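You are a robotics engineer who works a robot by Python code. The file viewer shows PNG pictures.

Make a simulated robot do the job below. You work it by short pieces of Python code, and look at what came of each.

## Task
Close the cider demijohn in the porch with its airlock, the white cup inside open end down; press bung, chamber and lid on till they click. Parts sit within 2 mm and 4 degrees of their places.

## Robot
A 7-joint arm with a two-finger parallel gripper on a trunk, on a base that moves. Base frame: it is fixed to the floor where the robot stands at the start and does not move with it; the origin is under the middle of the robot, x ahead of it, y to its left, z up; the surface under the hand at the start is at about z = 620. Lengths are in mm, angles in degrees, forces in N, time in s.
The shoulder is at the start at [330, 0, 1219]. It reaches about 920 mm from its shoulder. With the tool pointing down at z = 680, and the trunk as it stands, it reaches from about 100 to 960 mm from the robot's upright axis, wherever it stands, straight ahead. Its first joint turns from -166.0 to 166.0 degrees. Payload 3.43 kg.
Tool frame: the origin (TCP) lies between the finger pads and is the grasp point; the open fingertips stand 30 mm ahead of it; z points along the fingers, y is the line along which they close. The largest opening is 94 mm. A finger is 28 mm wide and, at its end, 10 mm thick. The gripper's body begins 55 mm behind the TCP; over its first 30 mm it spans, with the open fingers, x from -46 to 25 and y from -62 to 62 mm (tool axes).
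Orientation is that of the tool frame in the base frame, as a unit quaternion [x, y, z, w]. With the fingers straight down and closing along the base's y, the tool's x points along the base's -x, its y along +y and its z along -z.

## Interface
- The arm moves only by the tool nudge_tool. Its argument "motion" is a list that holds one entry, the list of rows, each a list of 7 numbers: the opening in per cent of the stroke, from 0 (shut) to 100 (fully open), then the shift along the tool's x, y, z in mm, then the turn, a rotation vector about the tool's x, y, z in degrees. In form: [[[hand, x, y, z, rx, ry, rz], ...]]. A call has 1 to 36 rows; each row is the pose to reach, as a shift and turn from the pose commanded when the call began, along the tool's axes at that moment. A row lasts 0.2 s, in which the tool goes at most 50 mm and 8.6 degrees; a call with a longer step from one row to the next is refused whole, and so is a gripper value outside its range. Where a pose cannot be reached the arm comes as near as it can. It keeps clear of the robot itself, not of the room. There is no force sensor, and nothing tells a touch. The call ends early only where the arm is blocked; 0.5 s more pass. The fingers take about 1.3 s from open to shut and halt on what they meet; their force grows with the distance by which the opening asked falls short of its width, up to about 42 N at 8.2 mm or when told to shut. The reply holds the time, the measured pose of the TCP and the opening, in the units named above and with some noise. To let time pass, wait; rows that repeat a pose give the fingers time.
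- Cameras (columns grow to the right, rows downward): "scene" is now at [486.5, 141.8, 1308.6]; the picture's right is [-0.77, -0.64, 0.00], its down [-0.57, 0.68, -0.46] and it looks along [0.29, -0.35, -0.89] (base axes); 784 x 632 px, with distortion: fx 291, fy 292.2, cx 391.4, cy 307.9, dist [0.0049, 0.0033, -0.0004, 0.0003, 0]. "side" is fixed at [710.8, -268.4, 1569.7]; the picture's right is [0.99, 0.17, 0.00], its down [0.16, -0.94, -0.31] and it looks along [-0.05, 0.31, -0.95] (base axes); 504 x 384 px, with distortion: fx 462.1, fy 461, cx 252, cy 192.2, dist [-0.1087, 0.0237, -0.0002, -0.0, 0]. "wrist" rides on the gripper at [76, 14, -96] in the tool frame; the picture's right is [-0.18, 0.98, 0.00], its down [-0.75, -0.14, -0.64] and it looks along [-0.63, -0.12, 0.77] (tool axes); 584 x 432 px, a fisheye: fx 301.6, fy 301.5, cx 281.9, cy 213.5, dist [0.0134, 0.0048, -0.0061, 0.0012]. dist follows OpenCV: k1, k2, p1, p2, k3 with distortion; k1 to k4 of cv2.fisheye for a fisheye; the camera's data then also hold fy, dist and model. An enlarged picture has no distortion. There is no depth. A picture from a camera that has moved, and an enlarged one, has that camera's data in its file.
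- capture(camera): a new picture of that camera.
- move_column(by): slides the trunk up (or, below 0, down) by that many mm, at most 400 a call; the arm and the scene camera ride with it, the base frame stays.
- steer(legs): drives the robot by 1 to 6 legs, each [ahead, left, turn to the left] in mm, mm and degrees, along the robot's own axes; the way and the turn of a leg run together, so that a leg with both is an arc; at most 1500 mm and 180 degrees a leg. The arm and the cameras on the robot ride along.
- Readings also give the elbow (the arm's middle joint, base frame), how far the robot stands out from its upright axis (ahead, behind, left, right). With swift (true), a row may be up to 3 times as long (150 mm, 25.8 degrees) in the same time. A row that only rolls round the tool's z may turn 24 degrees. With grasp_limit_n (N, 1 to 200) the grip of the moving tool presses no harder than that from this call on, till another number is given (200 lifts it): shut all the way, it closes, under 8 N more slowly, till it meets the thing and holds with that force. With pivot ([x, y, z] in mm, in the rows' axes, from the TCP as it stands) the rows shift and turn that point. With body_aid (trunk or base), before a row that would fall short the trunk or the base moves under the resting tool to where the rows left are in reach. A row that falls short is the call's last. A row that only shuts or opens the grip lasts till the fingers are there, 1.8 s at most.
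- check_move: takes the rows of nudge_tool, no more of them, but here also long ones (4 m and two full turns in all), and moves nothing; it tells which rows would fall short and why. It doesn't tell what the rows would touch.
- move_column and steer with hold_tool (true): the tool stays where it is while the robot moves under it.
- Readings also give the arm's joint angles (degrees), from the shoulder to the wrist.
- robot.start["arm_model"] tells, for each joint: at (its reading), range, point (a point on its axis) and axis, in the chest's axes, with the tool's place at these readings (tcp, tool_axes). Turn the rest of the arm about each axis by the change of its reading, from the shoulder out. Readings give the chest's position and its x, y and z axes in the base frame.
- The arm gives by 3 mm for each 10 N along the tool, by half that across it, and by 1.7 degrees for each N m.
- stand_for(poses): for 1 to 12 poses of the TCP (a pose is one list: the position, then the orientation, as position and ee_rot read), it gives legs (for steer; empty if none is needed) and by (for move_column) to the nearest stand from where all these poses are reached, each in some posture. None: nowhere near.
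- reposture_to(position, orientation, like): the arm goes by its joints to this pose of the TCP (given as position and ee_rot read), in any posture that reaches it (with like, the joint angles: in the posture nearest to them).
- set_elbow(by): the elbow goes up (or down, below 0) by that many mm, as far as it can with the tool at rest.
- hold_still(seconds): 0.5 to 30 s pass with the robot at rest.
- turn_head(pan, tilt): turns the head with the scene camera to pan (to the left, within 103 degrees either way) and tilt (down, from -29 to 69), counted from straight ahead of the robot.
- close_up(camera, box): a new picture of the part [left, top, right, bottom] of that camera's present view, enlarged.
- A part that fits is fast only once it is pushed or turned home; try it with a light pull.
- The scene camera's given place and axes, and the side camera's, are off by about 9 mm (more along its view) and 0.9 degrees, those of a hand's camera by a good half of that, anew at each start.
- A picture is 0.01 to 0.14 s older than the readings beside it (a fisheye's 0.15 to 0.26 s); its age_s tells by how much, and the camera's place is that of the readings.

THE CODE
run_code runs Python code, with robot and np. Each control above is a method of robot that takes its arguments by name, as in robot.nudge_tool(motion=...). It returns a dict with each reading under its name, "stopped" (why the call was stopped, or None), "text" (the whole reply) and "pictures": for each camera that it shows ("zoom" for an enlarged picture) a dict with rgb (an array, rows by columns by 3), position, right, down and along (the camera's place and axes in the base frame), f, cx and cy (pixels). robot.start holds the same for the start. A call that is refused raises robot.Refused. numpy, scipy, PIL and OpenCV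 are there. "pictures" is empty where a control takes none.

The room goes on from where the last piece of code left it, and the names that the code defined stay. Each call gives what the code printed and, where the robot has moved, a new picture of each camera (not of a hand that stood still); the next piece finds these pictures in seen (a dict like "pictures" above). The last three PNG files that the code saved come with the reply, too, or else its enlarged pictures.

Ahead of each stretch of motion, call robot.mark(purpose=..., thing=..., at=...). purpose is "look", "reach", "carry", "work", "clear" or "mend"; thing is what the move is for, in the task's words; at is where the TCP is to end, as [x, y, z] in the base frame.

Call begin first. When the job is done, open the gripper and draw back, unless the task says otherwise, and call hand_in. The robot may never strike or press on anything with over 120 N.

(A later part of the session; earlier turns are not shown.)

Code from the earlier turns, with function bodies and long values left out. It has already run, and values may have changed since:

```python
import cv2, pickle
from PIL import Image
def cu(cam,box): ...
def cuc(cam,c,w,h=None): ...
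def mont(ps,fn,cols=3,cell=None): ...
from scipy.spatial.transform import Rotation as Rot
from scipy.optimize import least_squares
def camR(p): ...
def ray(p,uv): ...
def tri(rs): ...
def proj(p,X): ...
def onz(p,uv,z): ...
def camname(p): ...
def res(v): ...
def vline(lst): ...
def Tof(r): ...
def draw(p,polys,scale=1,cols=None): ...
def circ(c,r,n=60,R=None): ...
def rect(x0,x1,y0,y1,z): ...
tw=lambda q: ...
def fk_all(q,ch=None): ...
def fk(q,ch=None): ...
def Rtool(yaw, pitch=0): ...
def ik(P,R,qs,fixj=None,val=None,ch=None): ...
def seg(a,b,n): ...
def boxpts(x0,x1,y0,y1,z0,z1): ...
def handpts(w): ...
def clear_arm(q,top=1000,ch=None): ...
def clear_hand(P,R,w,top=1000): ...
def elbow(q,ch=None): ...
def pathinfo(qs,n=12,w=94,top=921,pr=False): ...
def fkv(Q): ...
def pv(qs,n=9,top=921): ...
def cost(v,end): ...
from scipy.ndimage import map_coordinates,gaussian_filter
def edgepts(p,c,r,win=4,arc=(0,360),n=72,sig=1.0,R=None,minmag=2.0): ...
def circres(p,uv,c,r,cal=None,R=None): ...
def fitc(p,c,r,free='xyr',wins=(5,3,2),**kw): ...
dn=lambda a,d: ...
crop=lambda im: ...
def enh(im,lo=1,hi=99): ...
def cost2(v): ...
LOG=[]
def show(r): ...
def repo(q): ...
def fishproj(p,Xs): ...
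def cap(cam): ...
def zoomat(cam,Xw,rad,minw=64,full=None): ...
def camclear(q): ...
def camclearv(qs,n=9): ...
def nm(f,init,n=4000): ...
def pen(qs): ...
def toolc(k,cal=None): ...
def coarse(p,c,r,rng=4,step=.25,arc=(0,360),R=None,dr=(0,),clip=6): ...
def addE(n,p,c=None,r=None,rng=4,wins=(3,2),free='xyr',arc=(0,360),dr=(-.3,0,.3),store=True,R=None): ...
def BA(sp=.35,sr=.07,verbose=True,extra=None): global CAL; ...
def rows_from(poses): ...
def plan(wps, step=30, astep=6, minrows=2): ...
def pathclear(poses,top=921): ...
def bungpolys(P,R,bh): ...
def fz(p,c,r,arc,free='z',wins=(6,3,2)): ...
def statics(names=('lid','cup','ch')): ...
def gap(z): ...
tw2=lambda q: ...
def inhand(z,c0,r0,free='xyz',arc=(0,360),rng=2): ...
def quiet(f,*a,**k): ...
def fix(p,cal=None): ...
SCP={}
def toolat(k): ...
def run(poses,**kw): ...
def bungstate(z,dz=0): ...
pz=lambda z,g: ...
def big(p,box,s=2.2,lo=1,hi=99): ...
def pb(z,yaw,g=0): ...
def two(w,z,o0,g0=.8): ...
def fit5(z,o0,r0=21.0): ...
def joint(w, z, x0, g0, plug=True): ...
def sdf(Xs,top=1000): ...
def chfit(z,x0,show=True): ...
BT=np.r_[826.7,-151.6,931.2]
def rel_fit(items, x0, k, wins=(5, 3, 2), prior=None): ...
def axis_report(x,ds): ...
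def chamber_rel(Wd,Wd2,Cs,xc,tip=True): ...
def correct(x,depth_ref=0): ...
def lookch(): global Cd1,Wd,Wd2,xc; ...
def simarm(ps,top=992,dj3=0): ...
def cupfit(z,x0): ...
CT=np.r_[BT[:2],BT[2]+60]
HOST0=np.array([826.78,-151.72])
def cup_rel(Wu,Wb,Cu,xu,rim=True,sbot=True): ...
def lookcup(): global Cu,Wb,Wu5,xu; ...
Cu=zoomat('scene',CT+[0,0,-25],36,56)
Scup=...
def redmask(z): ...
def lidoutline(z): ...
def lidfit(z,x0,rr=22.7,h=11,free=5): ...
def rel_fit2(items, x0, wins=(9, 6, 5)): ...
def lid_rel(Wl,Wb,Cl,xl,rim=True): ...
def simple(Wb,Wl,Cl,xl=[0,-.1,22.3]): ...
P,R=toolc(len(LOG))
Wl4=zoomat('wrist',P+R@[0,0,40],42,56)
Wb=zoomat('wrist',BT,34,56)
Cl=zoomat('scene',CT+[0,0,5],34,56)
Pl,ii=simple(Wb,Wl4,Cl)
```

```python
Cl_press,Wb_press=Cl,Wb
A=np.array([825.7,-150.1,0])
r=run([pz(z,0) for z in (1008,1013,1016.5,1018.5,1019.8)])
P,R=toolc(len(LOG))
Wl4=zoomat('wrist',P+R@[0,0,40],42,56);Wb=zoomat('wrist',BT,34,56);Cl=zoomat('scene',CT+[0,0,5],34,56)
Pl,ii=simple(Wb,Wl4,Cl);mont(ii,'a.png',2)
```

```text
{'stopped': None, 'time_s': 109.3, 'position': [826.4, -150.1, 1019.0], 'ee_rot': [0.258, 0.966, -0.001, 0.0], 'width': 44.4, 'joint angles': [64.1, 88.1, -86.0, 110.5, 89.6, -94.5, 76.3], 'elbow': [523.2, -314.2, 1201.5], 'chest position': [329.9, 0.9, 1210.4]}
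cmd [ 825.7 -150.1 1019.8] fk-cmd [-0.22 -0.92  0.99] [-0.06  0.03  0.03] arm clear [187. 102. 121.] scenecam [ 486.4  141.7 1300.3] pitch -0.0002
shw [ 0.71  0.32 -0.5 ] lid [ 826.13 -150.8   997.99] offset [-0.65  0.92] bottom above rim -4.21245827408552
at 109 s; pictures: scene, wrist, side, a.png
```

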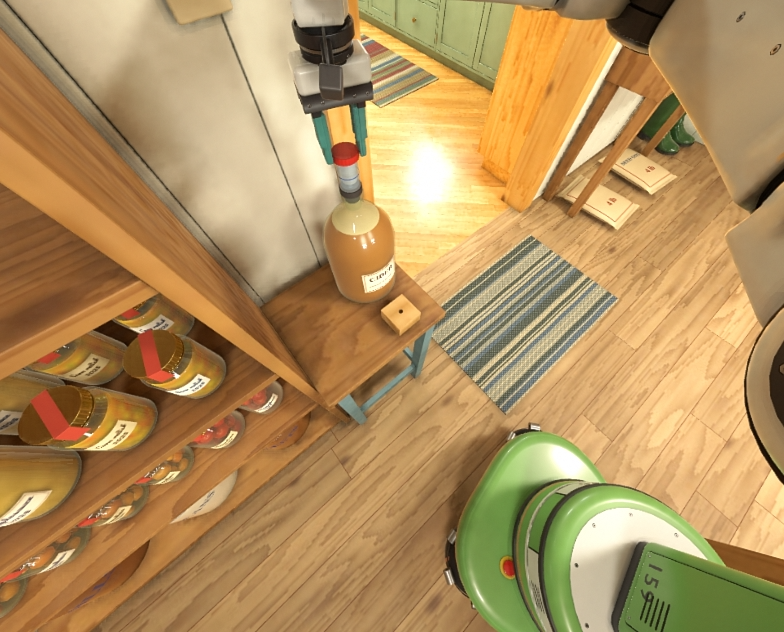

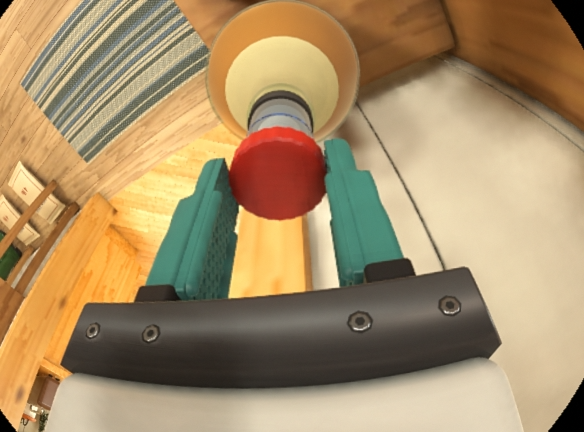

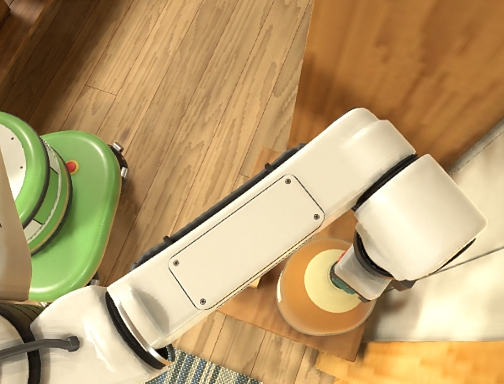

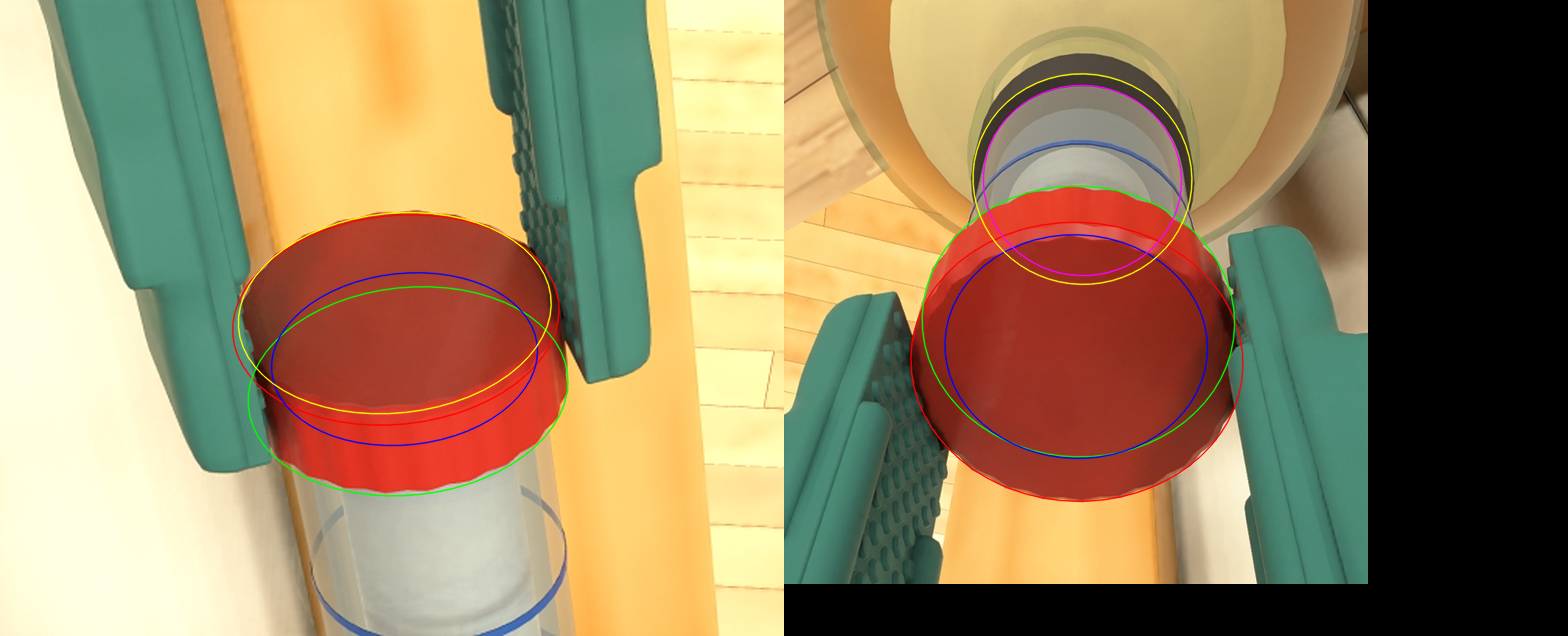

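```python
for k,r in enumerate(LOG,1):
    P,R=toolat(k)
    print(k,r['time_s'],P.round(1),'yaw',round(np.degrees(np.arctan2(-R[1,0],-R[0,0])),1),'w',r['width'],'pitch',r['chest axes'][0][2],'scx',SCP.get(k,[0])[0])
```

```text
1 2.3 [747.8  18.  906.6] yaw -17.0 w 94.0 pitch -0.0002 scx 0
2 4.3 [738.8  25.4 868.7] yaw 25.8 w 94.0 pitch -0.0002 scx 0
3 11.6 [716.3  40.8 802. ] yaw 46.5 w 94.0 pitch -0.0002 scx 0
4 14.7 [722.1  48.1 745.3] yaw 55.0 w 94.0 pitch -0.0002 scx 0
5 17.0 [735.   60.9 669.9] yaw 55.1 w 57.0 pitch -0.0002 scx 0
6 17.8 [734.3  60.3 669.7] yaw 55.1 w 38.1 pitch -0.0002 scx 0
7 21.2 [ 826.7 -151.6  982.2] yaw 30.1 w 38.1 pitch -0.0001 scx 0
8 23.6 [ 827.6 -150.5  953.4] yaw 30.2 w 38.1 pitch 0.0004 scx 0
9 24.4 [ 828.1 -151.3  952.2] yaw 30.1 w 38.1 pitch 0.001 scx 0
10 25.5 [ 826.2 -150.9  956.3] yaw 30.1 w 38.1 pitch -0.0002 scx 0
11 27.0 [ 826.5 -151.7  960.3] yaw 30.2 w 49.8 pitch -0.0002 scx 0
12 28.7 [ 826.8 -151.   956.5] yaw 30.1 w 38.0 pitch 0.0006 scx 0
13 29.8 [ 826.7 -150.9  960.7] yaw 30.1 w 38.0 pitch -0.0002 scx 0
14 30.7 [ 826.8 -150.2  963.5] yaw 30.1 w 38.0 pitch -0.0002 scx 486.6
15 33.0 [ 827.  -150.7  956.3] yaw 30.2 w 38.0 pitch 0.001 scx 485.1
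16 34.1 [ 826.6 -150.9  955.5] yaw 30.1 w 38.0 pitch -0.0002 scx 486.6
17 35.1 [ 826.9 -150.7  956.3] yaw 30.3 w 38.6 pitch -0.0002 scx 486.5
18 36.0 [ 826.8 -150.8  961. ] yaw 30.3 w 38.6 pitch -0.0002 scx 486.5
19 37.7 [ 827.  -151.8  956.4] yaw 30.2 w 38.2 pitch 0.0008 scx 485.2
20 39.3 [ 827.1 -150.6  957.3] yaw 30.2 w 38.2 pitch -0.0002 scx 486.6
21 41.0 [ 825.  -151.2  956. ] yaw 30.2 w 38.2 pitch 0.0007 scx 485.4
22 42.3 [ 826.4 -150.2  957.9] yaw 30.2 w 38.2 pitch -0.0002 scx 486.6
23 44.8 [ 826.6 -150.7  968.8] yaw 30.2 w 13.8 pitch -0.0002 scx 486.6
24 46.9 [ 826.7 -151.1  962.2] yaw 30.3 w 13.8 pitch 0.0012 scx 484.8
25 49.4 [ 827.1 -149.8  955.4] yaw 30.3 w 51.0 pitch -0.0002 scx 486.6
26 52.6 [ 827.3 -150.3  956.2] yaw 30.0 w 38.3 pitch -0.0002 scx 486.6
27 53.3 [ 827.3 -150.7  957.4] yaw 30.0 w 38.7 pitch -0.0002 scx 486.5
28 54.9 [ 825.8 -150.7  962.4] yaw 55.7 w 37.8 pitch 0.0002 scx 486.0
29 56.0 [ 825.5 -148.5  961.8] yaw 54.9 w 50.8 pitch -0.0002 scx 486.5
30 57.7 [ 825.2 -151.5  959.3] yaw 54.9 w 38.2 pitch 0.0003 scx 485.8
31 58.8 [ 825.7 -150.7  955.4] yaw 55.1 w 38.2 pitch 0.0005 scx 485.7
32 60.7 [ 825.6 -150.5  954.7] yaw 55.2 w 38.1 pitch -0.0004 scx 486.8
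33 61.6 [ 824.7 -152.8  955.2] yaw 54.8 w 54.2 pitch -0.0002 scx 486.6
34 64.2 [ 676.5 -118.1  771.7] yaw 35.3 w 56.1 pitch -0.0002 scx 486.5
35 65.6 [ 676.3 -119.1  721.2] yaw 35.2 w 51.3 pitch -0.0002 scx 486.5
36 67.1 [ 677.  -119.8  721.8] yaw 35.2 w 36.0 pitch -0.0001 scx 486.4
37 70.9 [ 823.9 -151.5 1045.5] yaw 35.2 w 36.2 pitch 0.0001 scx 486.0
38 71.7 [ 825.9 -152.2 1051. ] yaw 35.1 w 35.6 pitch -0.0002 scx 486.6
39 73.4 [ 824.4 -151.1 1028.3] yaw 35.3 w 35.6 pitch -0.0002 scx 486.6
40 74.7 [ 823.7 -150.7 1013.2] yaw 35.2 w 35.6 pitch -0.0001 scx 486.5
41 75.8 [ 824.2 -151.1 1012.6] yaw 35.2 w 35.6 pitch 0.0005 scx 485.6
42 76.9 [ 824.2 -151.2 1011.8] yaw 35.1 w 35.6 pitch -0.0004 scx 486.8
43 77.8 [ 823.3 -150.5 1011.7] yaw 35.2 w 51.9 pitch -0.0002 scx 486.5
44 81.9 [921.6 -38.9 733.1] yaw -29.9 w 44.2 pitch -0.0002 scx 486.6
45 83.4 [920.6 -38.2 684.2] yaw -29.9 w 40.4 pitch -0.0002 scx 486.6
46 85.4 [921.  -38.5 681.8] yaw -29.9 w 25.1 pitch -0.0002 scx 486.5
47 89.5 [ 824.2 -152.1 1066.2] yaw -30.0 w 25.1 pitch -0.0002 scx 486.5
48 91.0 [ 825.1 -151.5 1024.2] yaw -29.9 w 25.1 pitch -0.0002 scx 486.6
49 92.0 [ 825.4 -150.8 1024.9] yaw -29.8 w 32.2 pitch -0.0002 scx 486.6
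50 95.5 [850.4   1.  699.9] yaw -30.0 w 62.2 pitch -0.0002 scx 486.6
51 96.8 [850.1   0.5 654.8] yaw -30.0 w 59.3 pitch -0.0002 scx 486.6
52 98.4 [849.5  -0.6 653.2] yaw -30.0 w 44.4 pitch -0.0002 scx 486.5
53 102.2 [ 826.6 -151.2 1037. ] yaw -30.0 w 44.4 pitch -0.0002 scx 486.6
54 103.2 [ 824.  -151.4 1027.4] yaw -30.0 w 44.4 pitch -0.0002 scx 486.6
55 104.7 [ 824.7 -151.3 1022.2] yaw -29.9 w 44.4 pitch -0.0002 scx 486.6
56 105.9 [ 825.3 -150.6 1018.9] yaw -29.9 w 44.4 pitch -0.0002 scx 486.5
57 107.9 [ 825.5 -151.5 1017.7] yaw -30.0 w 44.4 pitch 0.0008 scx 485.3
58 109.3 [ 825.5 -151.  1020.8] yaw -30.0 w 44.4 pitch -0.0002 scx 486.4
at 109 s; pictures: none, as the robot has not moved
```

```python
P,R=toolc(len(LOG))
Sl=zoomat('side',CT-[0,0,25],40,64)
Cf=zoomat('scene',CT-[0,0,30],60,84)
Wt=zoomat('wrist',P+R@[0,0,27],30,56)
Image.fromarray(cv2.resize(Sl['rgb'],None,fx=2,fy=2,interpolation=cv2.INTER_CUBIC)).save('a.png')
Image.fromarray(cv2.resize(Cf['rgb'],None,fx=1.5,fy=1.5,interpolation=cv2.INTER_CUBIC)).save('b.png')
Image.fromarray(cv2.resize(Wt['rgb'],None,fx=1.5,fy=1.5,interpolation=cv2.INTER_CUBIC)).save('c.png')
```

```text
at 109 s; pictures: a.png, b.png, c.png
```

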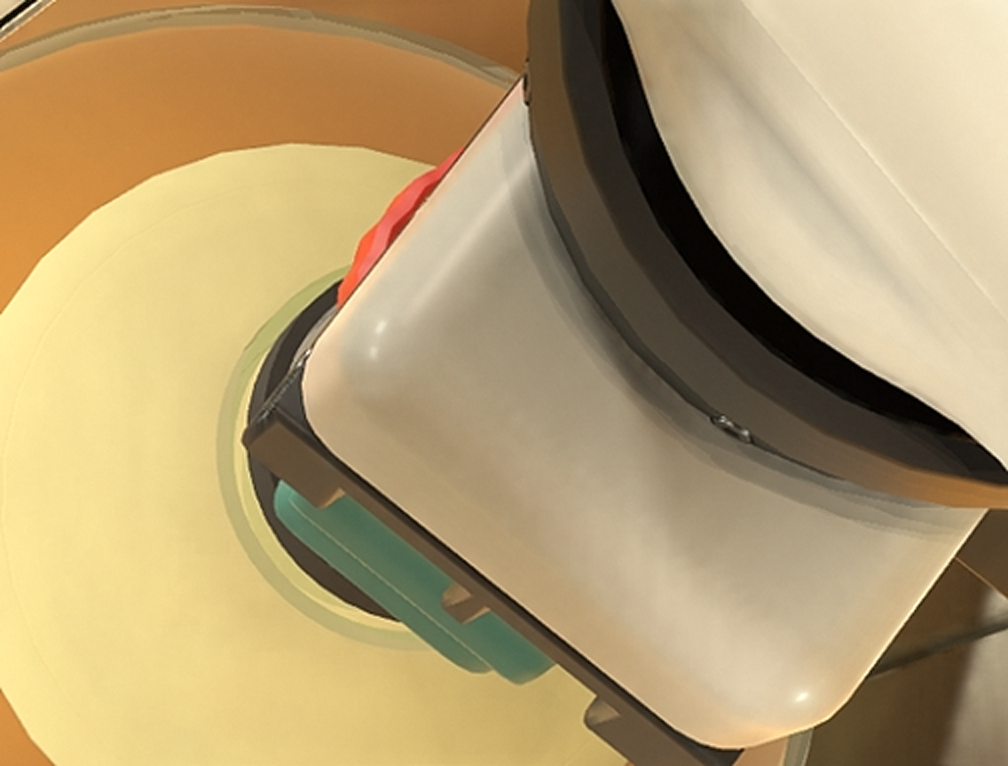

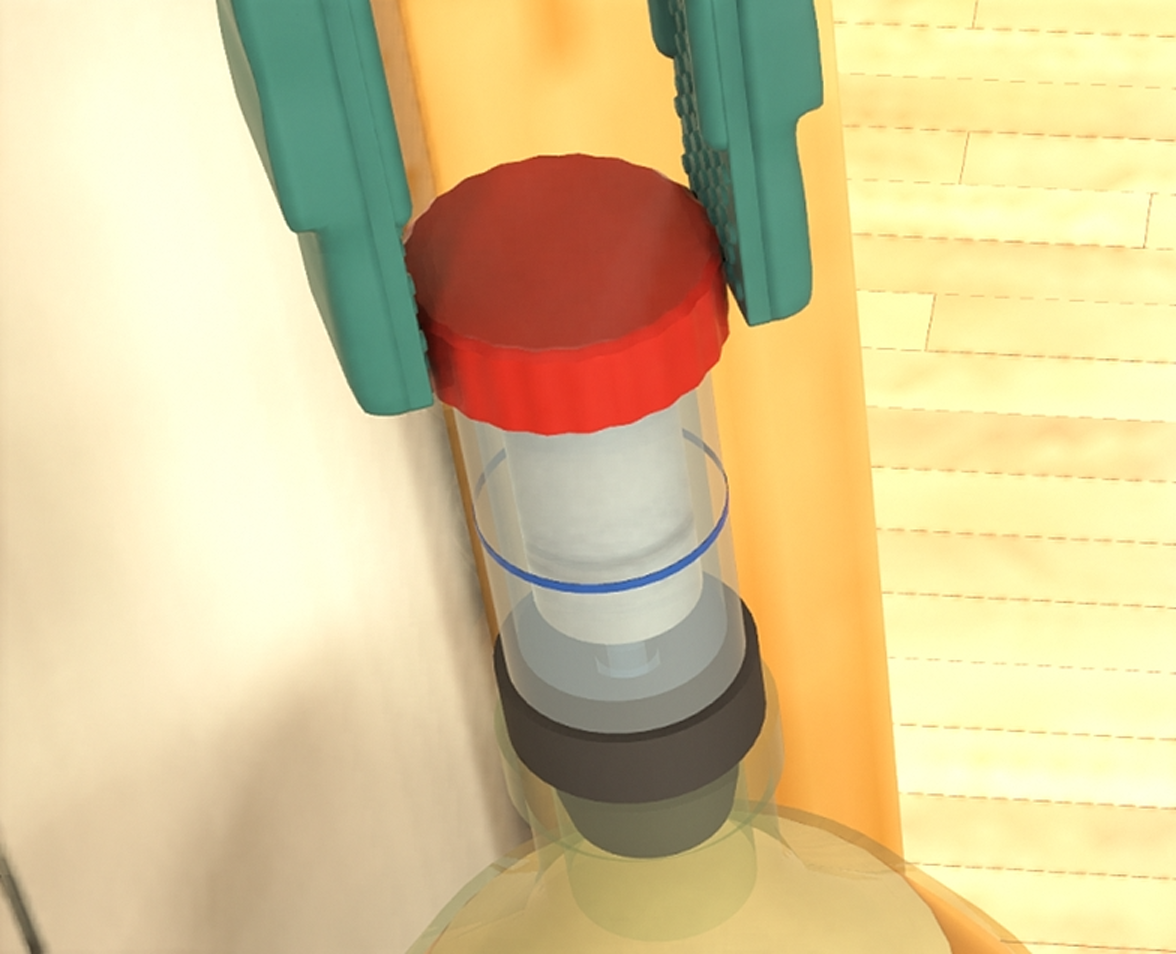

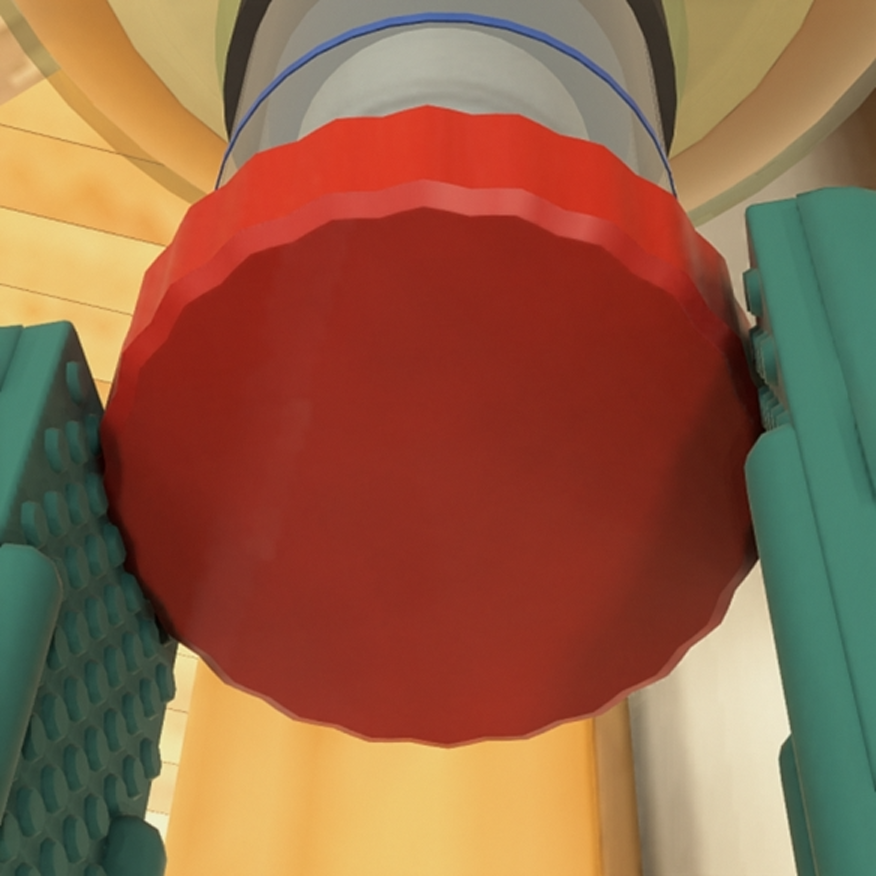

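```python
def poly(c,r0,r1,n,ph,Rl,arc):
    i=np.arange(-4*n,6*n);t=ph+i*180/n;m=(t>=arc[0])&(t<=arc[1]);rr=np.where(i%2==0,r0,r1)[m];t=np.radians(t[m])
    return c+np.c_[rr*np.cos(t),rr*np.sin(t),0*t]@Rl.T
def arcpts(c,r,arc,n=50):
    t=np.radians(np.linspace(*arc,n));return c+np.c_[r*np.cos(t),r*np.sin(t),0*t]
def sdist(uv,pl):
    a=pl[:-1];d=pl[1:]-a;L=np.linalg.norm(d,axis=1);e=d/L[:,None]
    w=uv[:,None]-a[None];s=np.clip((w*e).sum(2),0,L);dv=w-s[...,None]*e;dd=np.linalg.norm(dv,axis=2);j=dd.argmin(1);i=np.arange(len(uv))
    return w[i,j,0]*-e[j,1]+w[i,j,1]*e[j,0]
def feat(p,kind):
    key='_f'+kind
    if key not in p:
        im=p['rgb'].astype(float)
        f={'red':im[...,0]-(im[...,1]+im[...,2])/2,'lum':im.mean(2),'g':im[...,1],'blue':im[...,2]-im[...,0]}[kind];p[key]=gaussian_filter(f,.8)
    return p[key]
def grab(p,pl,kind,win,n=120,ridge=False,minmag=2):
    s=np.r_[0,np.cumsum(np.linalg.norm(np.diff(pl,axis=0),axis=1))];ss=np.linspace(s[0]+6,s[-1]-6,n)
    at=lambda u:np.c_[np.interp(u,s,pl[:,0]),np.interp(u,s,pl[:,1])]
    a=at(ss);tt=at(ss+6)-at(ss-6);tt/=np.linalg.norm(tt,axis=1)[:,None];nn=np.c_[-tt[:,1],tt[:,0]]
    im=feat(p,kind);u=np.arange(-win-1,win+1.01,.125);out=[]
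    for ai,ni in zip(a,nn):
        if not(4<ai[0]<im.shape[1]-4 and 4<ai[1]<im.shape[0]-4):continue
        xy=ai+u[:,None]*ni;pr=map_coordinates(im,[xy[:,1],xy[:,0]],order=3 if False else 1,mode='nearest')
        if ridge:
            w=np.clip(pr-(pr.max()+np.median(pr[np.r_[:8,-8:0]]))/2,0,None)
            if pr.max()-pr.min()>20:out.append(ai+(w@u/w.sum())*ni)
        else:
            g=abs(pr[8:]-pr[:-8]);i=g.argmax()
            if g[i]>minmag and 3<i<len(g)-4:
                w=np.clip(g-.6*g[i],0,None)*(abs(np.arange(len(g))-i)<14);out.append(ai+(w@u[4:-4]/w.sum())*ni)
    return np.array(out)
NAMES='lx ly lz tx ty ph r0 dr h bz br wx wy wz cx cy cz sx sy sz rb zb'.split()
def curve(v,it,n):
    p,name,arc=it[:3];sh={'wrist':v[11:14],'scene':v[14:17],'side':v[17:20]}[p['cam']]
    Rl=Rot.from_rotvec(np.radians([v[3],v[4],0])).as_matrix();c=v[:3];z=Rl[:,2];H=np.r_[HOST0,BT[2]]
    if name=='bot':X=poly(c-z*v[8],v[6],v[6]-v[7],n,v[5],Rl,arc)
    elif name=='sho':X=poly(c,v[6],v[6]-v[7],n,v[5],Rl,arc)
    elif name=='top':X=poly(c+z*v[9],v[6]-v[10],(v[6]-v[7])*(1-v[10]/v[6]),n,v[5],Rl,arc)
    elif name=='blue':X=arcpts(H+[0,0,v[21]],v[20],arc)
    elif name=='bb':X=arcpts(H-[0,0,12.07],21,arc)
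    elif name=='bt':X=arcpts(H,21,arc)
    elif name=='cb':X=arcpts(H,19,arc)
    if '_q' not in p:p['_q']=fix({k:w for k,w in p.items() if not k.startswith('_')})
    return proj(p['_q'],X-sh)
def lidfit(items,v0,n,sig,wins=(7,5,4,3),verbose=True):
    v=v0.copy()
    for w in wins:
        uvs=[grab(it[0],curve(v,it,n),it[3],w+(3 if it[1]=='blue' else 0),ridge=it[1]=='blue') for it in items]
        def f(v):return np.concatenate([sdist(uv,curve(v,it,n))/.5/2 for uv,it in zip(uvs,items) if len(uv)]+[(v-v0)/sig])
        s=least_squares(f,v,loss='soft_l1',f_scale=.7);v=s.x
    if verbose:
        for uv,it in zip(uvs,items):print('  ',it[0]['cam'],it[1],len(uv),np.median(abs(sdist(uv,curve(v,it,n)))).round(2) if len(uv) else None)
    print(n,'cost',round(s.cost,1),dict(zip(NAMES,v.round(2).tolist())));print('offset top',v[:2]-HOST0,'bottom over rim',v[2]-v[8]-CT[2])
    out={}
    for uv,it in zip(uvs,items):
        im=out.setdefault(id(it[0]),np.ascontiguousarray(it[0]['rgb'].copy()))
        cv2.polylines(im,[(curve(v,it,n)*16).astype(np.int32)],False,(0,255,255),1,cv2.LINE_AA,4)
    return v,list(out.values()),s.cost
# where the peaks of the bottom edge lie, from the wrist picture
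q=fix(Wt);pk=(np.array([(428,105),(520,115),(603,148),(678,198),(337,120),(257,153),(190,205),(146,272)])+.5)/1.5-.5
Pt=P+R@[0,-.1,33.3];D=np.c_[(pk[:,0]-q['cx'])/q['f'],(pk[:,1]-q['cy'])/q['f'],np.ones(len(pk))]@camR(q).T
X=q['position']+D*((Pt[2]-q['position'][2])/D[:,2])[:,None]-Pt
print(np.sort(np.degrees(np.arctan2(X[:,1],X[:,0]))%360),np.hypot(X[:,0],X[:,1]))
for zb in (25,26,27,28,29,30,31):
    print(zb,proj(fix(Cf),np.r_[HOST0,BT[2]+zb]+19*np.array([-.757,.653,0]))*1.5)
```

```text
[ 95.12 110.85 125.84 140.97 156.17 170.87 185.98 201.19] [23.05 23.02 22.89 23.12 22.98 23.08 23.19 23.09]
25 [[613.98 595.94]]
26 [[613.02 590.3 ]]
27 [[612.06 584.63]]
28 [[611.09 578.95]]
29 [[610.12 573.24]]
30 [[609.14 567.52]]
31 [[608.16 561.77]]
at 109 s; pictures: none, as the robot has not moved
```

```python
Cb=zoomat('scene',BT+[0,0,10],34,56)
def mkitems(Wt,Wb,Cl,Cb,Sl):
    it=[(Wt,'bot',(88,208),'red'),(Wt,'sho',(275,385),'red'),(Wt,'top',(105,190),'lum'),(Wt,'sho',(110,185),'g'),
        (Wb,'blue',(85,210),'blue'),(Wb,'bb',(95,205),'lum'),(Wb,'cb',(100,200),'lum'),
        (Cl,'bot',(85,215),'red'),(Cl,'top',(272,395),'red'),(Cl,'top',(100,200),'lum'),(Cb,'blue',(60,230),'blue'),(Cb,'bb',(80,200),'lum'),(Cb,'cb',(80,200),'lum')]
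    if Sl is not None:it+=[(Sl,'bot',(150,185),'red'),(Sl,'bb',(150,175),'lum'),(Sl,'bb',(222,262),'lum')]
    return it
shw=np.array([.71,.32,-.5])
v0=np.r_[Pl,0,0,5.9,23.05,.4,11,1,1,shw,0,0,0,0,0,0,19.1,26.4]
sig=np.r_[3,3,3,2,2,2,.3,.3,.5,.5,.5,1.5,1.5,1.5,1.5,1.5,1.5,1.5,1.5,1.5,.2,1]
v,ii,c=lidfit(mkitems(Wt,Wb,Cl,Cb,None),v0,24,sig)
v,ii,c=lidfit(mkitems(Wt,Wb,Cl,Cb,Sl),v0,24,sig)
mont(ii,'a.png',3)
print('in hand',(v[:3]-v[11:14]-P)@R)
```

```text
wrist bot 120 0.13
   wrist sho 98 0.35
   wrist top 120 0.38
   wrist sho 108 0.15
   wrist blue 120 0.23
   wrist bb 120 0.13
   wrist cb 120 0.17
   scene bot 120 0.23
   scene top 110 0.2
   scene top 109 0.62
   scene blue 120 0.08
   scene bb 119 0.16
   scene cb 120 0.11
24 cost 129.9 {'lx': 825.26, 'ly': -150.21, 'lz': 998.11, 'tx': 0.15, 'ty': 0.09, 'ph': 6.06, 'r0': 22.54, 'dr': 0.53, 'h': 10.72, 'bz': 1.69, 'br': 0.97, 'wx': 1.35, 'wy': -0.41, 'wz': -3.46, 'cx': 2.24, 'cy': -1.77, 'cz': -2.46, 'sx': -0.0, 'sy': 0.0, 'sz': -0.0, 'rb': 19.08, 'zb': 26.52}
offset top [-1.52  1.51] bottom over rim -3.8089847265910066
   wrist bot 120 0.16
   wrist sho 104 0.52
   wrist top 120 0.37
   wrist sho 108 0.15
   wrist blue 120 0.33
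   wrist bb 120 0.15
   wrist cb 120 0.19
   scene bot 120 0.22
   scene top 109 0.22
   scene top 109 0.69
   scene blue 120 0.08
   scene bb 119 0.17
   scene cb 120 0.13
   side bot 25 5.35
   side bb 120 0.13
   side bb 120 0.28
24 cost 243.2 {'lx': 825.38, 'ly': -150.3, 'lz': 998.01, 'tx': 0.2, 'ty': 0.06, 'ph': 6.06, 'r0': 22.6, 'dr': 0.53, 'h': 10.74, 'bz': 1.6, 'br': 1.02, 'wx': 1.31, 'wy': -0.35, 'wz': -3.2, 'cx': 2.55, 'cy': -2.03, 'cz': -2.82, 'sx': 1.96, 'sy': 1.91, 'sz': -13.82, 'rb': 19.05, 'zb': 26.46}
offset top [-1.4   1.42] bottom over rim -3.9344843803062304
in hand [ 1.76  0.25 19.57]
at 109 s; pictures: none, as the robot has not moved
```

```python
vv=v0.copy();vv[6:11]=[23.05,.54,11,1.5,1];vv[5]=6.06
def showfit(v,items,sc=2):
    out={}
    for it in items:
        im=out.setdefault(id(it[0]),cv2.resize(it[0]['rgb'],None,fx=sc,fy=sc,interpolation=cv2.INTER_CUBIC))
        cv2.polylines(im,[(((curve(v,it,24)+.5)*sc-.5)*16).astype(np.int32)],False,{'bot':(0,255,0),'sho':(0,255,255),'top':(0,0,255)}.get(it[1],(255,0,255)),1,cv2.LINE_AA,4)
    return list(out.values())
S2=zoomat('side',CT-[0,0,25]+np.array([-14,8,0]),20,48)
its=[(S2,'bot',(90,200),'red'),(S2,'sho',(90,200),'red'),(S2,'top',(90,200),'red'),(S2,'bb',(120,280),'lum'),(S2,'bt',(120,280),'lum'),(S2,'cb',(120,280),'lum')]
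mont(showfit(vv,its,2.5),'a.png',1)
```

```text
at 109 s; pictures: a.png
```

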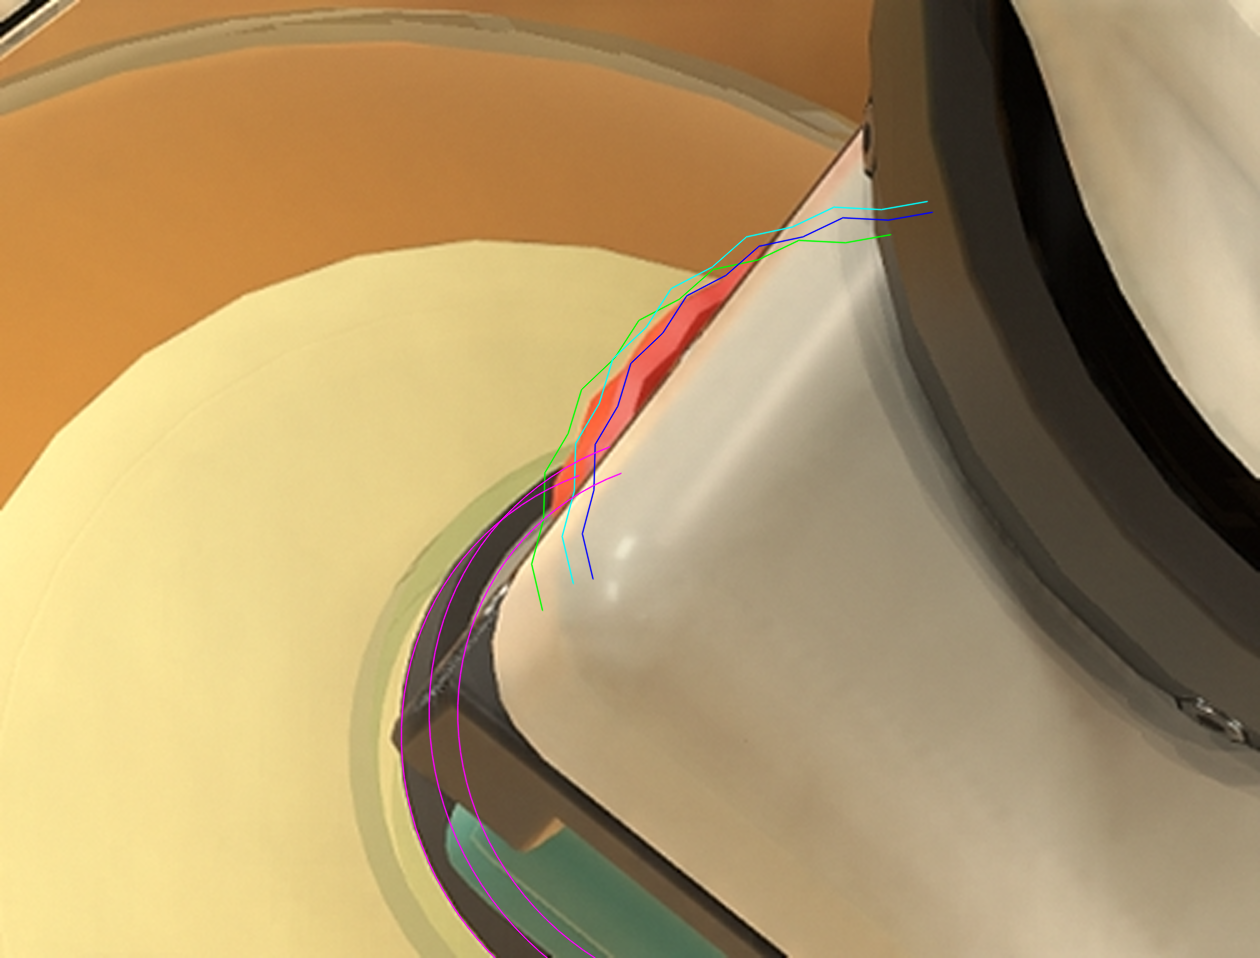

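```python
import os,glob
for k,p in list(globals().items()):
    if isinstance(p,dict) and 'rgb' in p and p.get('stop',0)>=41: print(k,p.get('cam'),p.get('stop'),p['rgb'].shape,round(p['f']),fishproj(p,CT)[0].round() if False else proj(fix({a:b for a,b in p.items() if not a.startswith('_')}),CT).round())
print(os.getcwd(),sorted(os.listdir('.'))[-20:])
```

```text
q wrist 58 (584, 584, 3) 1330 [[297. 301.]]
z wrist 52 (584, 584, 3) 1091 [[ 1972. -3008.]]
Wl wrist 50 (584, 584, 3) 1369 [[ 3965. -6019.]]
Cb scene 58 (636, 784, 3) 3336 [[347.  28.]]
Wd wrist 42 (584, 584, 3) 787 [[285. 422.]]
Wd2 wrist 42 (584, 584, 3) 1706 [[272. 638.]]
Cd1 scene 42 (636, 784, 3) 3729 [[341. -19.]]
Wu wrist 44 (584, 584, 3) 1622 [[ 3499. -2694.]]
Sch side 44 (383, 504, 3) 2695 [[264. 182.]]
Wu2 wrist 45 (584, 584, 3) 1407 [[ 2146. -1896.]]
Wu3 wrist 46 (584, 584, 3) 1389 [[ 2096. -1824.]]
Wu4 wrist 47 (584, 584, 3) 1049 [[309. 252.]]
Cu scene 49 (636, 784, 3) 3336 [[374. 168.]]
Wb wrist 58 (584, 584, 3) 1551 [[287. 580.]]
Wu5 wrist 48 (584, 584, 3) 1007 [[302. 351.]]
Wu6 wrist 49 (584, 584, 3) 1038 [[295. 372.]]
Scup side 50 (383, 504, 3) 2695 [[264. 188.]]
Wl2 wrist 51 (584, 584, 3) 1108 [[ 2044. -3120.]]
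Wl3 wrist 52 (584, 584, 3) 1091 [[ 1972. -3008.]]
Wl4 wrist 58 (584, 584, 3) 981 [[297. 356.]]
Cl scene 58 (636, 784, 3) 3341 [[404. 357.]]
Sl side 58 (383, 504, 3) 2692 [[276. 176.]]
Cl_press scene 57 (636, 784, 3) 3336 [[401. 357.]]
Wb_press wrist 57 (584, 584, 3) 1524 [[288. 585.]]
Cf scene 58 (636, 784, 3) 2225 [[377. 200.]]
Wt wrist 58 (584, 584, 3) 1330 [[297. 301.]]
S2 side 58 (383, 504, 3) 3609 [[365. 236.]]
/workdir/runs/start0 ['.link', '.mark', '.new', '.shown', 'a.png', 'b.png', 'c.png', 'now.json', 'pics', 'printed.txt']
at 109 s; pictures: none, as the robot has not moved
```

```python
def ov(p,sc=2.5):
    return draw({a:b for a,b in p.items() if not a.startswith('_')},[circ(CT,19),circ(CT,16.5),circ(BT,21),circ(dn(BT,12.07),21)],scale=sc)
mont([ov(Scup)[150:800,300:1000],cv2.resize(Scup['rgb'],None,fx=2.5,fy=2.5,interpolation=cv2.INTER_CUBIC)[150:800,300:1000]],'a.png',2)
mont([ov(Cu,1.5)],'b.png',1)
```

```text
at 109 s; pictures: a.png, b.png
```

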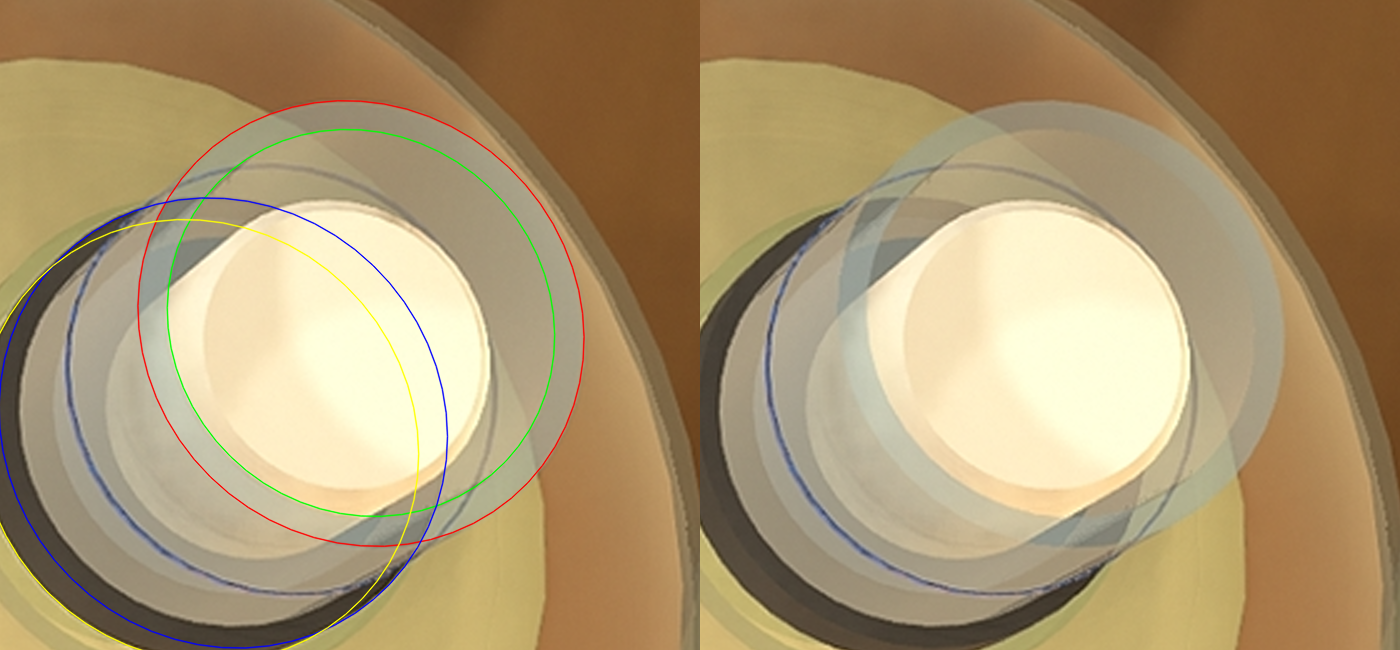

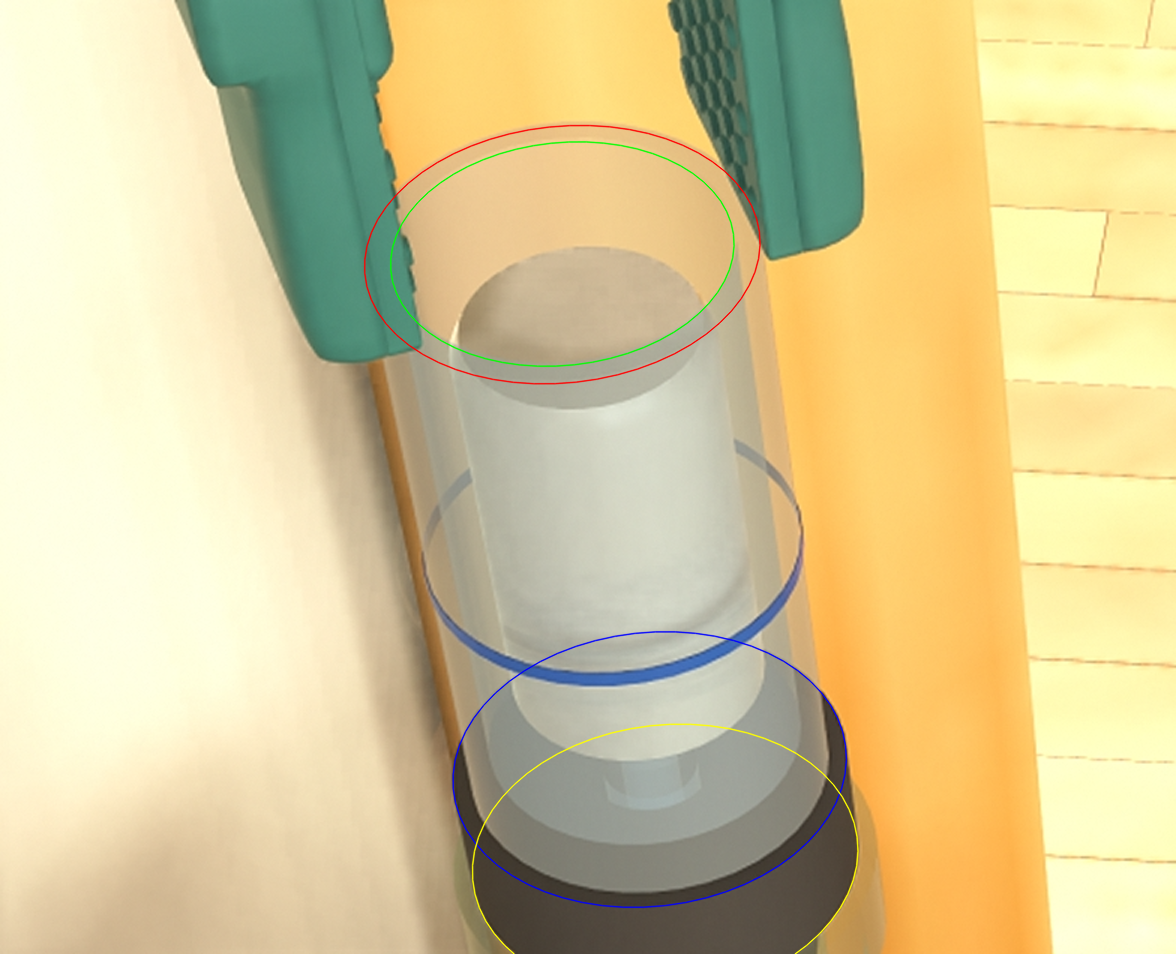

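```python
def mkitems(Wt,Wb,Cl,Cb,Sl):
    it=[(Wt,'bot',(88,208),'red'),(Wt,'sho',(275,385),'red'),(Wt,'top',(105,190),'lum'),(Wt,'sho',(110,185),'g'),
        (Wb,'blue',(85,210),'blue'),(Wb,'bb',(95,205),'lum'),(Wb,'cb',(100,200),'lum'),
        (Cl,'bot',(85,215),'red'),(Cl,'top',(272,395),'red'),(Cl,'top',(100,200),'lum'),(Cb,'blue',(60,230),'blue'),(Cb,'bb',(80,200),'lum'),(Cb,'cb',(80,200),'lum')]
    if Sl is not None:it+=[(Sl,'bot',(140,172),'red'),(Sl,'sho',(110,134),'red'),(Sl,'bb',(150,175),'lum'),(Sl,'bb',(222,262),'lum')]
    return it
v1=vv.copy();v1[:2]+=[.55,-.5];v1[6]=22.8
sig=np.r_[3,3,3,.5,.5,2,.5,.3,.5,.5,.5,1.5,1.5,1.5,1.,1.,1.,.3,.3,.3,.2,1]
its=mkitems(Wt,Wb,Cl,Cb,S2)
v,ii,c=lidfit(its,v1,24,sig)
mont(showfit(v,[i for i in its if i[0] is S2],2.5),'a.png',1)
print('in hand',(v[:3]-v[11:14]-P)@R)
```

```text
wrist bot 7 0.71
   wrist sho 109 0.56
   wrist top 0 None
   wrist sho 0 None
   wrist blue 120 0.15
   wrist bb 120 0.13
   wrist cb 120 0.16
   scene bot 120 0.31
   scene top 109 0.29
   scene top 109 0.34
   scene blue 120 0.07
   scene bb 120 0.09
   scene cb 120 0.07
   side bot 120 0.13
   side sho 68 1.39
   side bb 120 0.09
   side bb 27 0.15
24 cost 164.6 {'lx': 826.7, 'ly': -151.43, 'lz': 995.76, 'tx': 0.61, 'ty': 0.18, 'ph': 6.52, 'r0': 22.7, 'dr': 0.54, 'h': 9.46, 'bz': 3.16, 'br': 0.78, 'wx': 1.38, 'wy': -0.44, 'wz': -3.59, 'cx': 0.79, 'cy': -0.6, 'cz': -0.82, 'sx': 0.16, 'sy': -0.22, 'sz': -0.18, 'rb': 19.14, 'zb': 26.7}
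offset top [-0.08  0.29] bottom over rim -4.9075343419502815
in hand [ 0.16 -0.03 21.45]
at 109 s; pictures: a.png
```

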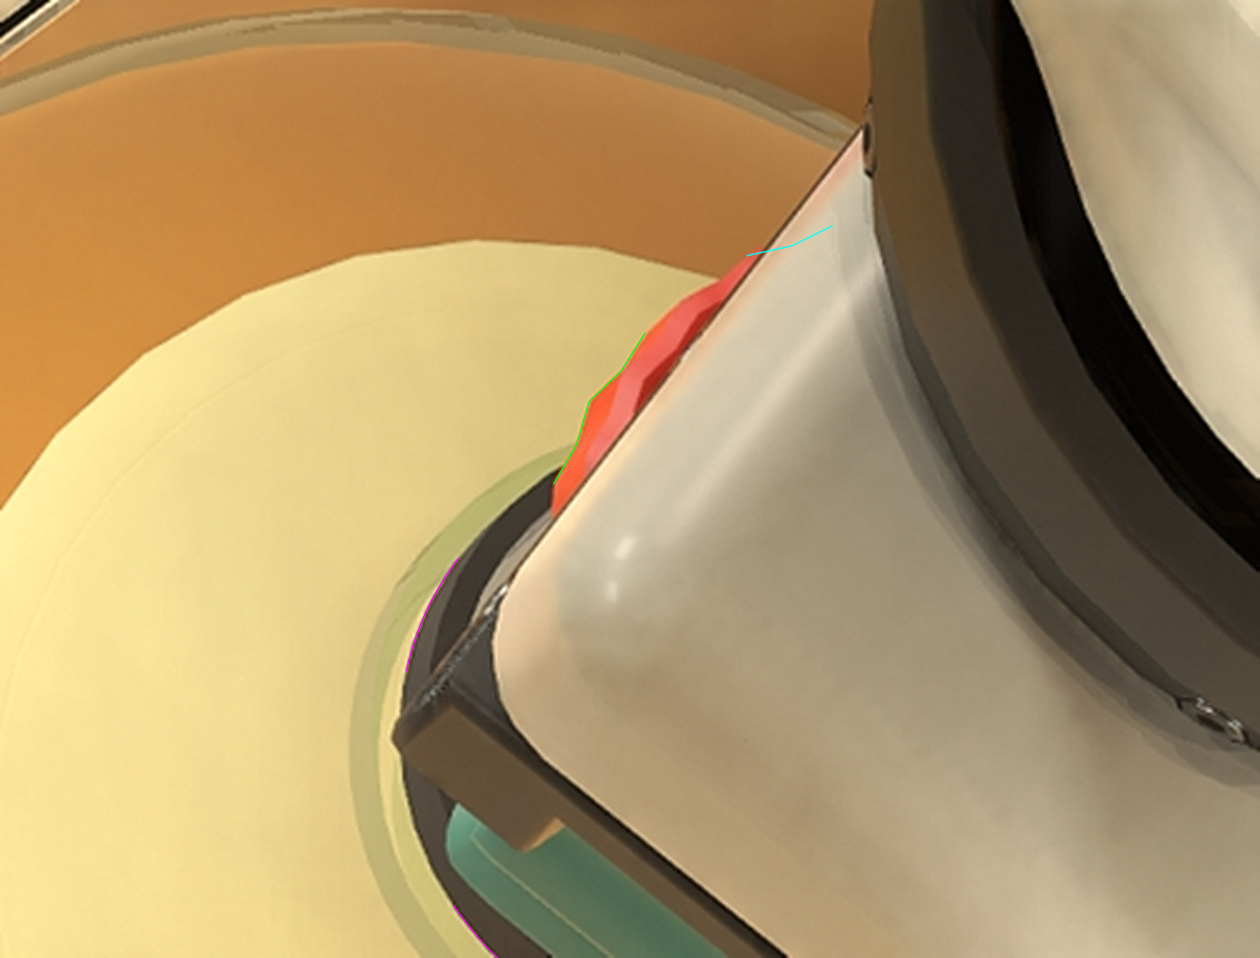

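```python
def mkitems(Wt,Wb,Cl,Cb,Sl):
    it=[(Wt,'bot',(88,208),'red'),(Wt,'sho',(275,385),'red'),(Wt,'top',(105,190),'lum'),(Wt,'sho',(110,185),'g'),
        (Wb,'blue',(85,210),'blue'),(Wb,'bb',(95,205),'lum'),(Wb,'cb',(100,200),'lum'),
        (Cl,'bot',(85,215),'red'),(Cl,'top',(272,395),'red'),(Cl,'top',(100,200),'lum'),(Cb,'blue',(60,230),'blue'),(Cb,'bb',(80,200),'lum'),(Cb,'cb',(80,200),'lum')]
    if Sl is not None:it+=[(Sl,'bot',(145,178),'red'),(Sl,'bb',(150,175),'lum')]
    return it
def lidfit2(groups,v0,sig):
    # edges are first found for each camera on its own, then fitted together
    UV=[];its=[]
    for g in groups:
        v=v0.copy()
        for w in (9,6,4,3):
            uvs=[grab(it[0],curve(v,it,24),it[3],w+(3 if it[1]=='blue' else 0),ridge=it[1]=='blue') for it in g]
            f=lambda v:np.concatenate([sdist(uv,curve(v,it,24)) for uv,it in zip(uvs,g) if len(uv)]+[(v-v0)/np.maximum(sig,[1.5]*3+[0]*8+[1.5]*9+[0,0])])
            v=least_squares(f,v,loss='soft_l1',f_scale=.7).x
        UV+=uvs;its+=g
    return UV,its
def joint(UV,its,v0,sig,verbose=True):
    f=lambda v:np.concatenate([sdist(uv,curve(v,it,24))/1.5 for uv,it in zip(UV,its) if len(uv)]+[(v-v0)/sig])
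    s=least_squares(f,v0,loss='soft_l1',f_scale=.7);v=s.x
    if verbose:print([(it[0]['cam'],it[1],len(uv),np.median(sdist(uv,curve(v,it,24))).round(2).item()) for uv,it in zip(UV,its) if len(uv)])
    print('cost',round(s.cost,1),dict(zip(NAMES,v.round(2).tolist())));print('offset',v[:2]-HOST0,'bottom over rim',round(v[2]-v[8]-CT[2],2))
    return v
its=mkitems(Wt,Wb,Cl,Cb,None);gs=[[i for i in its if i[0]['cam']==c] for c in('wrist','scene')]
UV,its=lidfit2(gs,vv,sig)
U2,i2=lidfit2([mkitems(Wt,Wb,Cl,Cb,S2)[-2:]],v,sig)
UV+=U2;its+=i2
v=joint(UV,its,v1,sig);print('in hand',(v[:3]-v[11:14]-P)@R)
```

```text
[('wrist', 'bot', 120, 0.16), ('wrist', 'sho', 96, 0.4), ('wrist', 'top', 120, 0.46), ('wrist', 'sho', 108, 0.29), ('wrist', 'blue', 120, -0.44), ('wrist', 'bb', 120, -0.03), ('wrist', 'cb', 120, -0.82), ('scene', 'bot', 120, -0.04), ('scene', 'top', 109, -0.61), ('scene', 'top', 108, -1.47), ('scene', 'blue', 120, 0.21), ('scene', 'bb', 120, -0.29), ('scene', 'cb', 120, 0.54), ('side', 'bot', 120, -2.21), ('side', 'bb', 120, 2.11)]
cost 336.3 {'lx': 826.37, 'ly': -151.06, 'lz': 997.35, 'tx': 0.25, 'ty': -0.18, 'ph': 6.22, 'r0': 23.08, 'dr': 0.54, 'h': 11.1, 'bz': 0.61, 'br': 1.53, 'wx': 0.95, 'wy': 0.13, 'wz': -1.09, 'cx': 5.28, 'cy': -4.33, 'cz': -5.99, 'sx': 0.17, 'sy': 0.95, 'sz': -0.04, 'rb': 18.78, 'zb': 25.92}
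offset [-0.41  0.66] bottom over rim -4.96
in hand [-0.03 -0.16 22.35]
at 109 s; pictures: none, as the robot has not moved
```

```python
gw=[(Wt,'bot',(88,208),'red'),(Wt,'sho',(275,385),'red'),(Wt,'top',(105,190),'lum'),(Wt,'sho',(110,185),'g'),(Wt,'top',(285,375),'g')]
gc=[(Cl,'bot',(85,215),'red'),(Cl,'top',(272,395),'red'),(Cl,'top',(100,200),'lum')]
vs=vv.copy();vs[9:11]=1.2
sg=np.r_[3,3,3,2,2,2,.01,.3,1,1,1,[.01]*9,.2,1]
vw,iw,_=lidfit(gw,vs,24,sg,wins=(6,4,3,2,1.5))
vc=vw.copy();sg2=sg.copy();sg2[7:11]=.01
vc,ic,_=lidfit(gc,vc,24,sg2,wins=(8,6,4,3))
print('wrist lid (wrist frame)',vw[:3]-vw[11:14],'in hand',(vw[:3]-vw[11:14]-P)@R)
mont(showfit(vw,gw,2),'a.png',1);mont([showfit(vc,gc+[(Cl,'sho',(80,210))],2.5)[0][450:1350,450:1550]],'b.png',1)
```

```text
wrist bot 120 0.13
   wrist sho 89 0.14
   wrist top 120 0.15
   wrist sho 108 0.16
   wrist top 96 0.31
24 cost 18.5 {'lx': 825.88, 'ly': -150.65, 'lz': 998.53, 'tx': -0.09, 'ty': 0.14, 'ph': 5.97, 'r0': 23.05, 'dr': 0.54, 'h': 10.99, 'bz': 1.34, 'br': 1.17, 'wx': 0.71, 'wy': 0.32, 'wz': -0.5, 'cx': 0.0, 'cy': 0.0, 'cz': 0.0, 'sx': 0.0, 'sy': 0.0, 'sz': 0.0, 'rb': 19.1, 'zb': 26.4}
offset top [-0.9   1.07] bottom over rim -3.6609699473443698
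   scene bot 120 0.29
   scene top 109 0.21
   scene top 108 0.38
24 cost 39.9 {'lx': 825.96, 'ly': -150.87, 'lz': 998.37, 'tx': 0.49, 'ty': 0.2, 'ph': 6.23, 'r0': 23.05, 'dr': 0.54, 'h': 10.99, 'bz': 1.34, 'br': 1.17, 'wx': 0.71, 'wy': 0.32, 'wz': -0.5, 'cx': -0.0, 'cy': 0.0, 'cz': 0.0, 'sx': 0.0, 'sy': 0.0, 'sz': 0.0, 'rb': 19.1, 'zb': 26.4}
offset top [-0.82  0.85] bottom over rim -3.827125420333232
wrist lid (wrist frame) [ 825.17 -150.97  999.03] in hand [ 0.3  -0.09 21.75]
at 109 s; pictures: a.png, b.png
```

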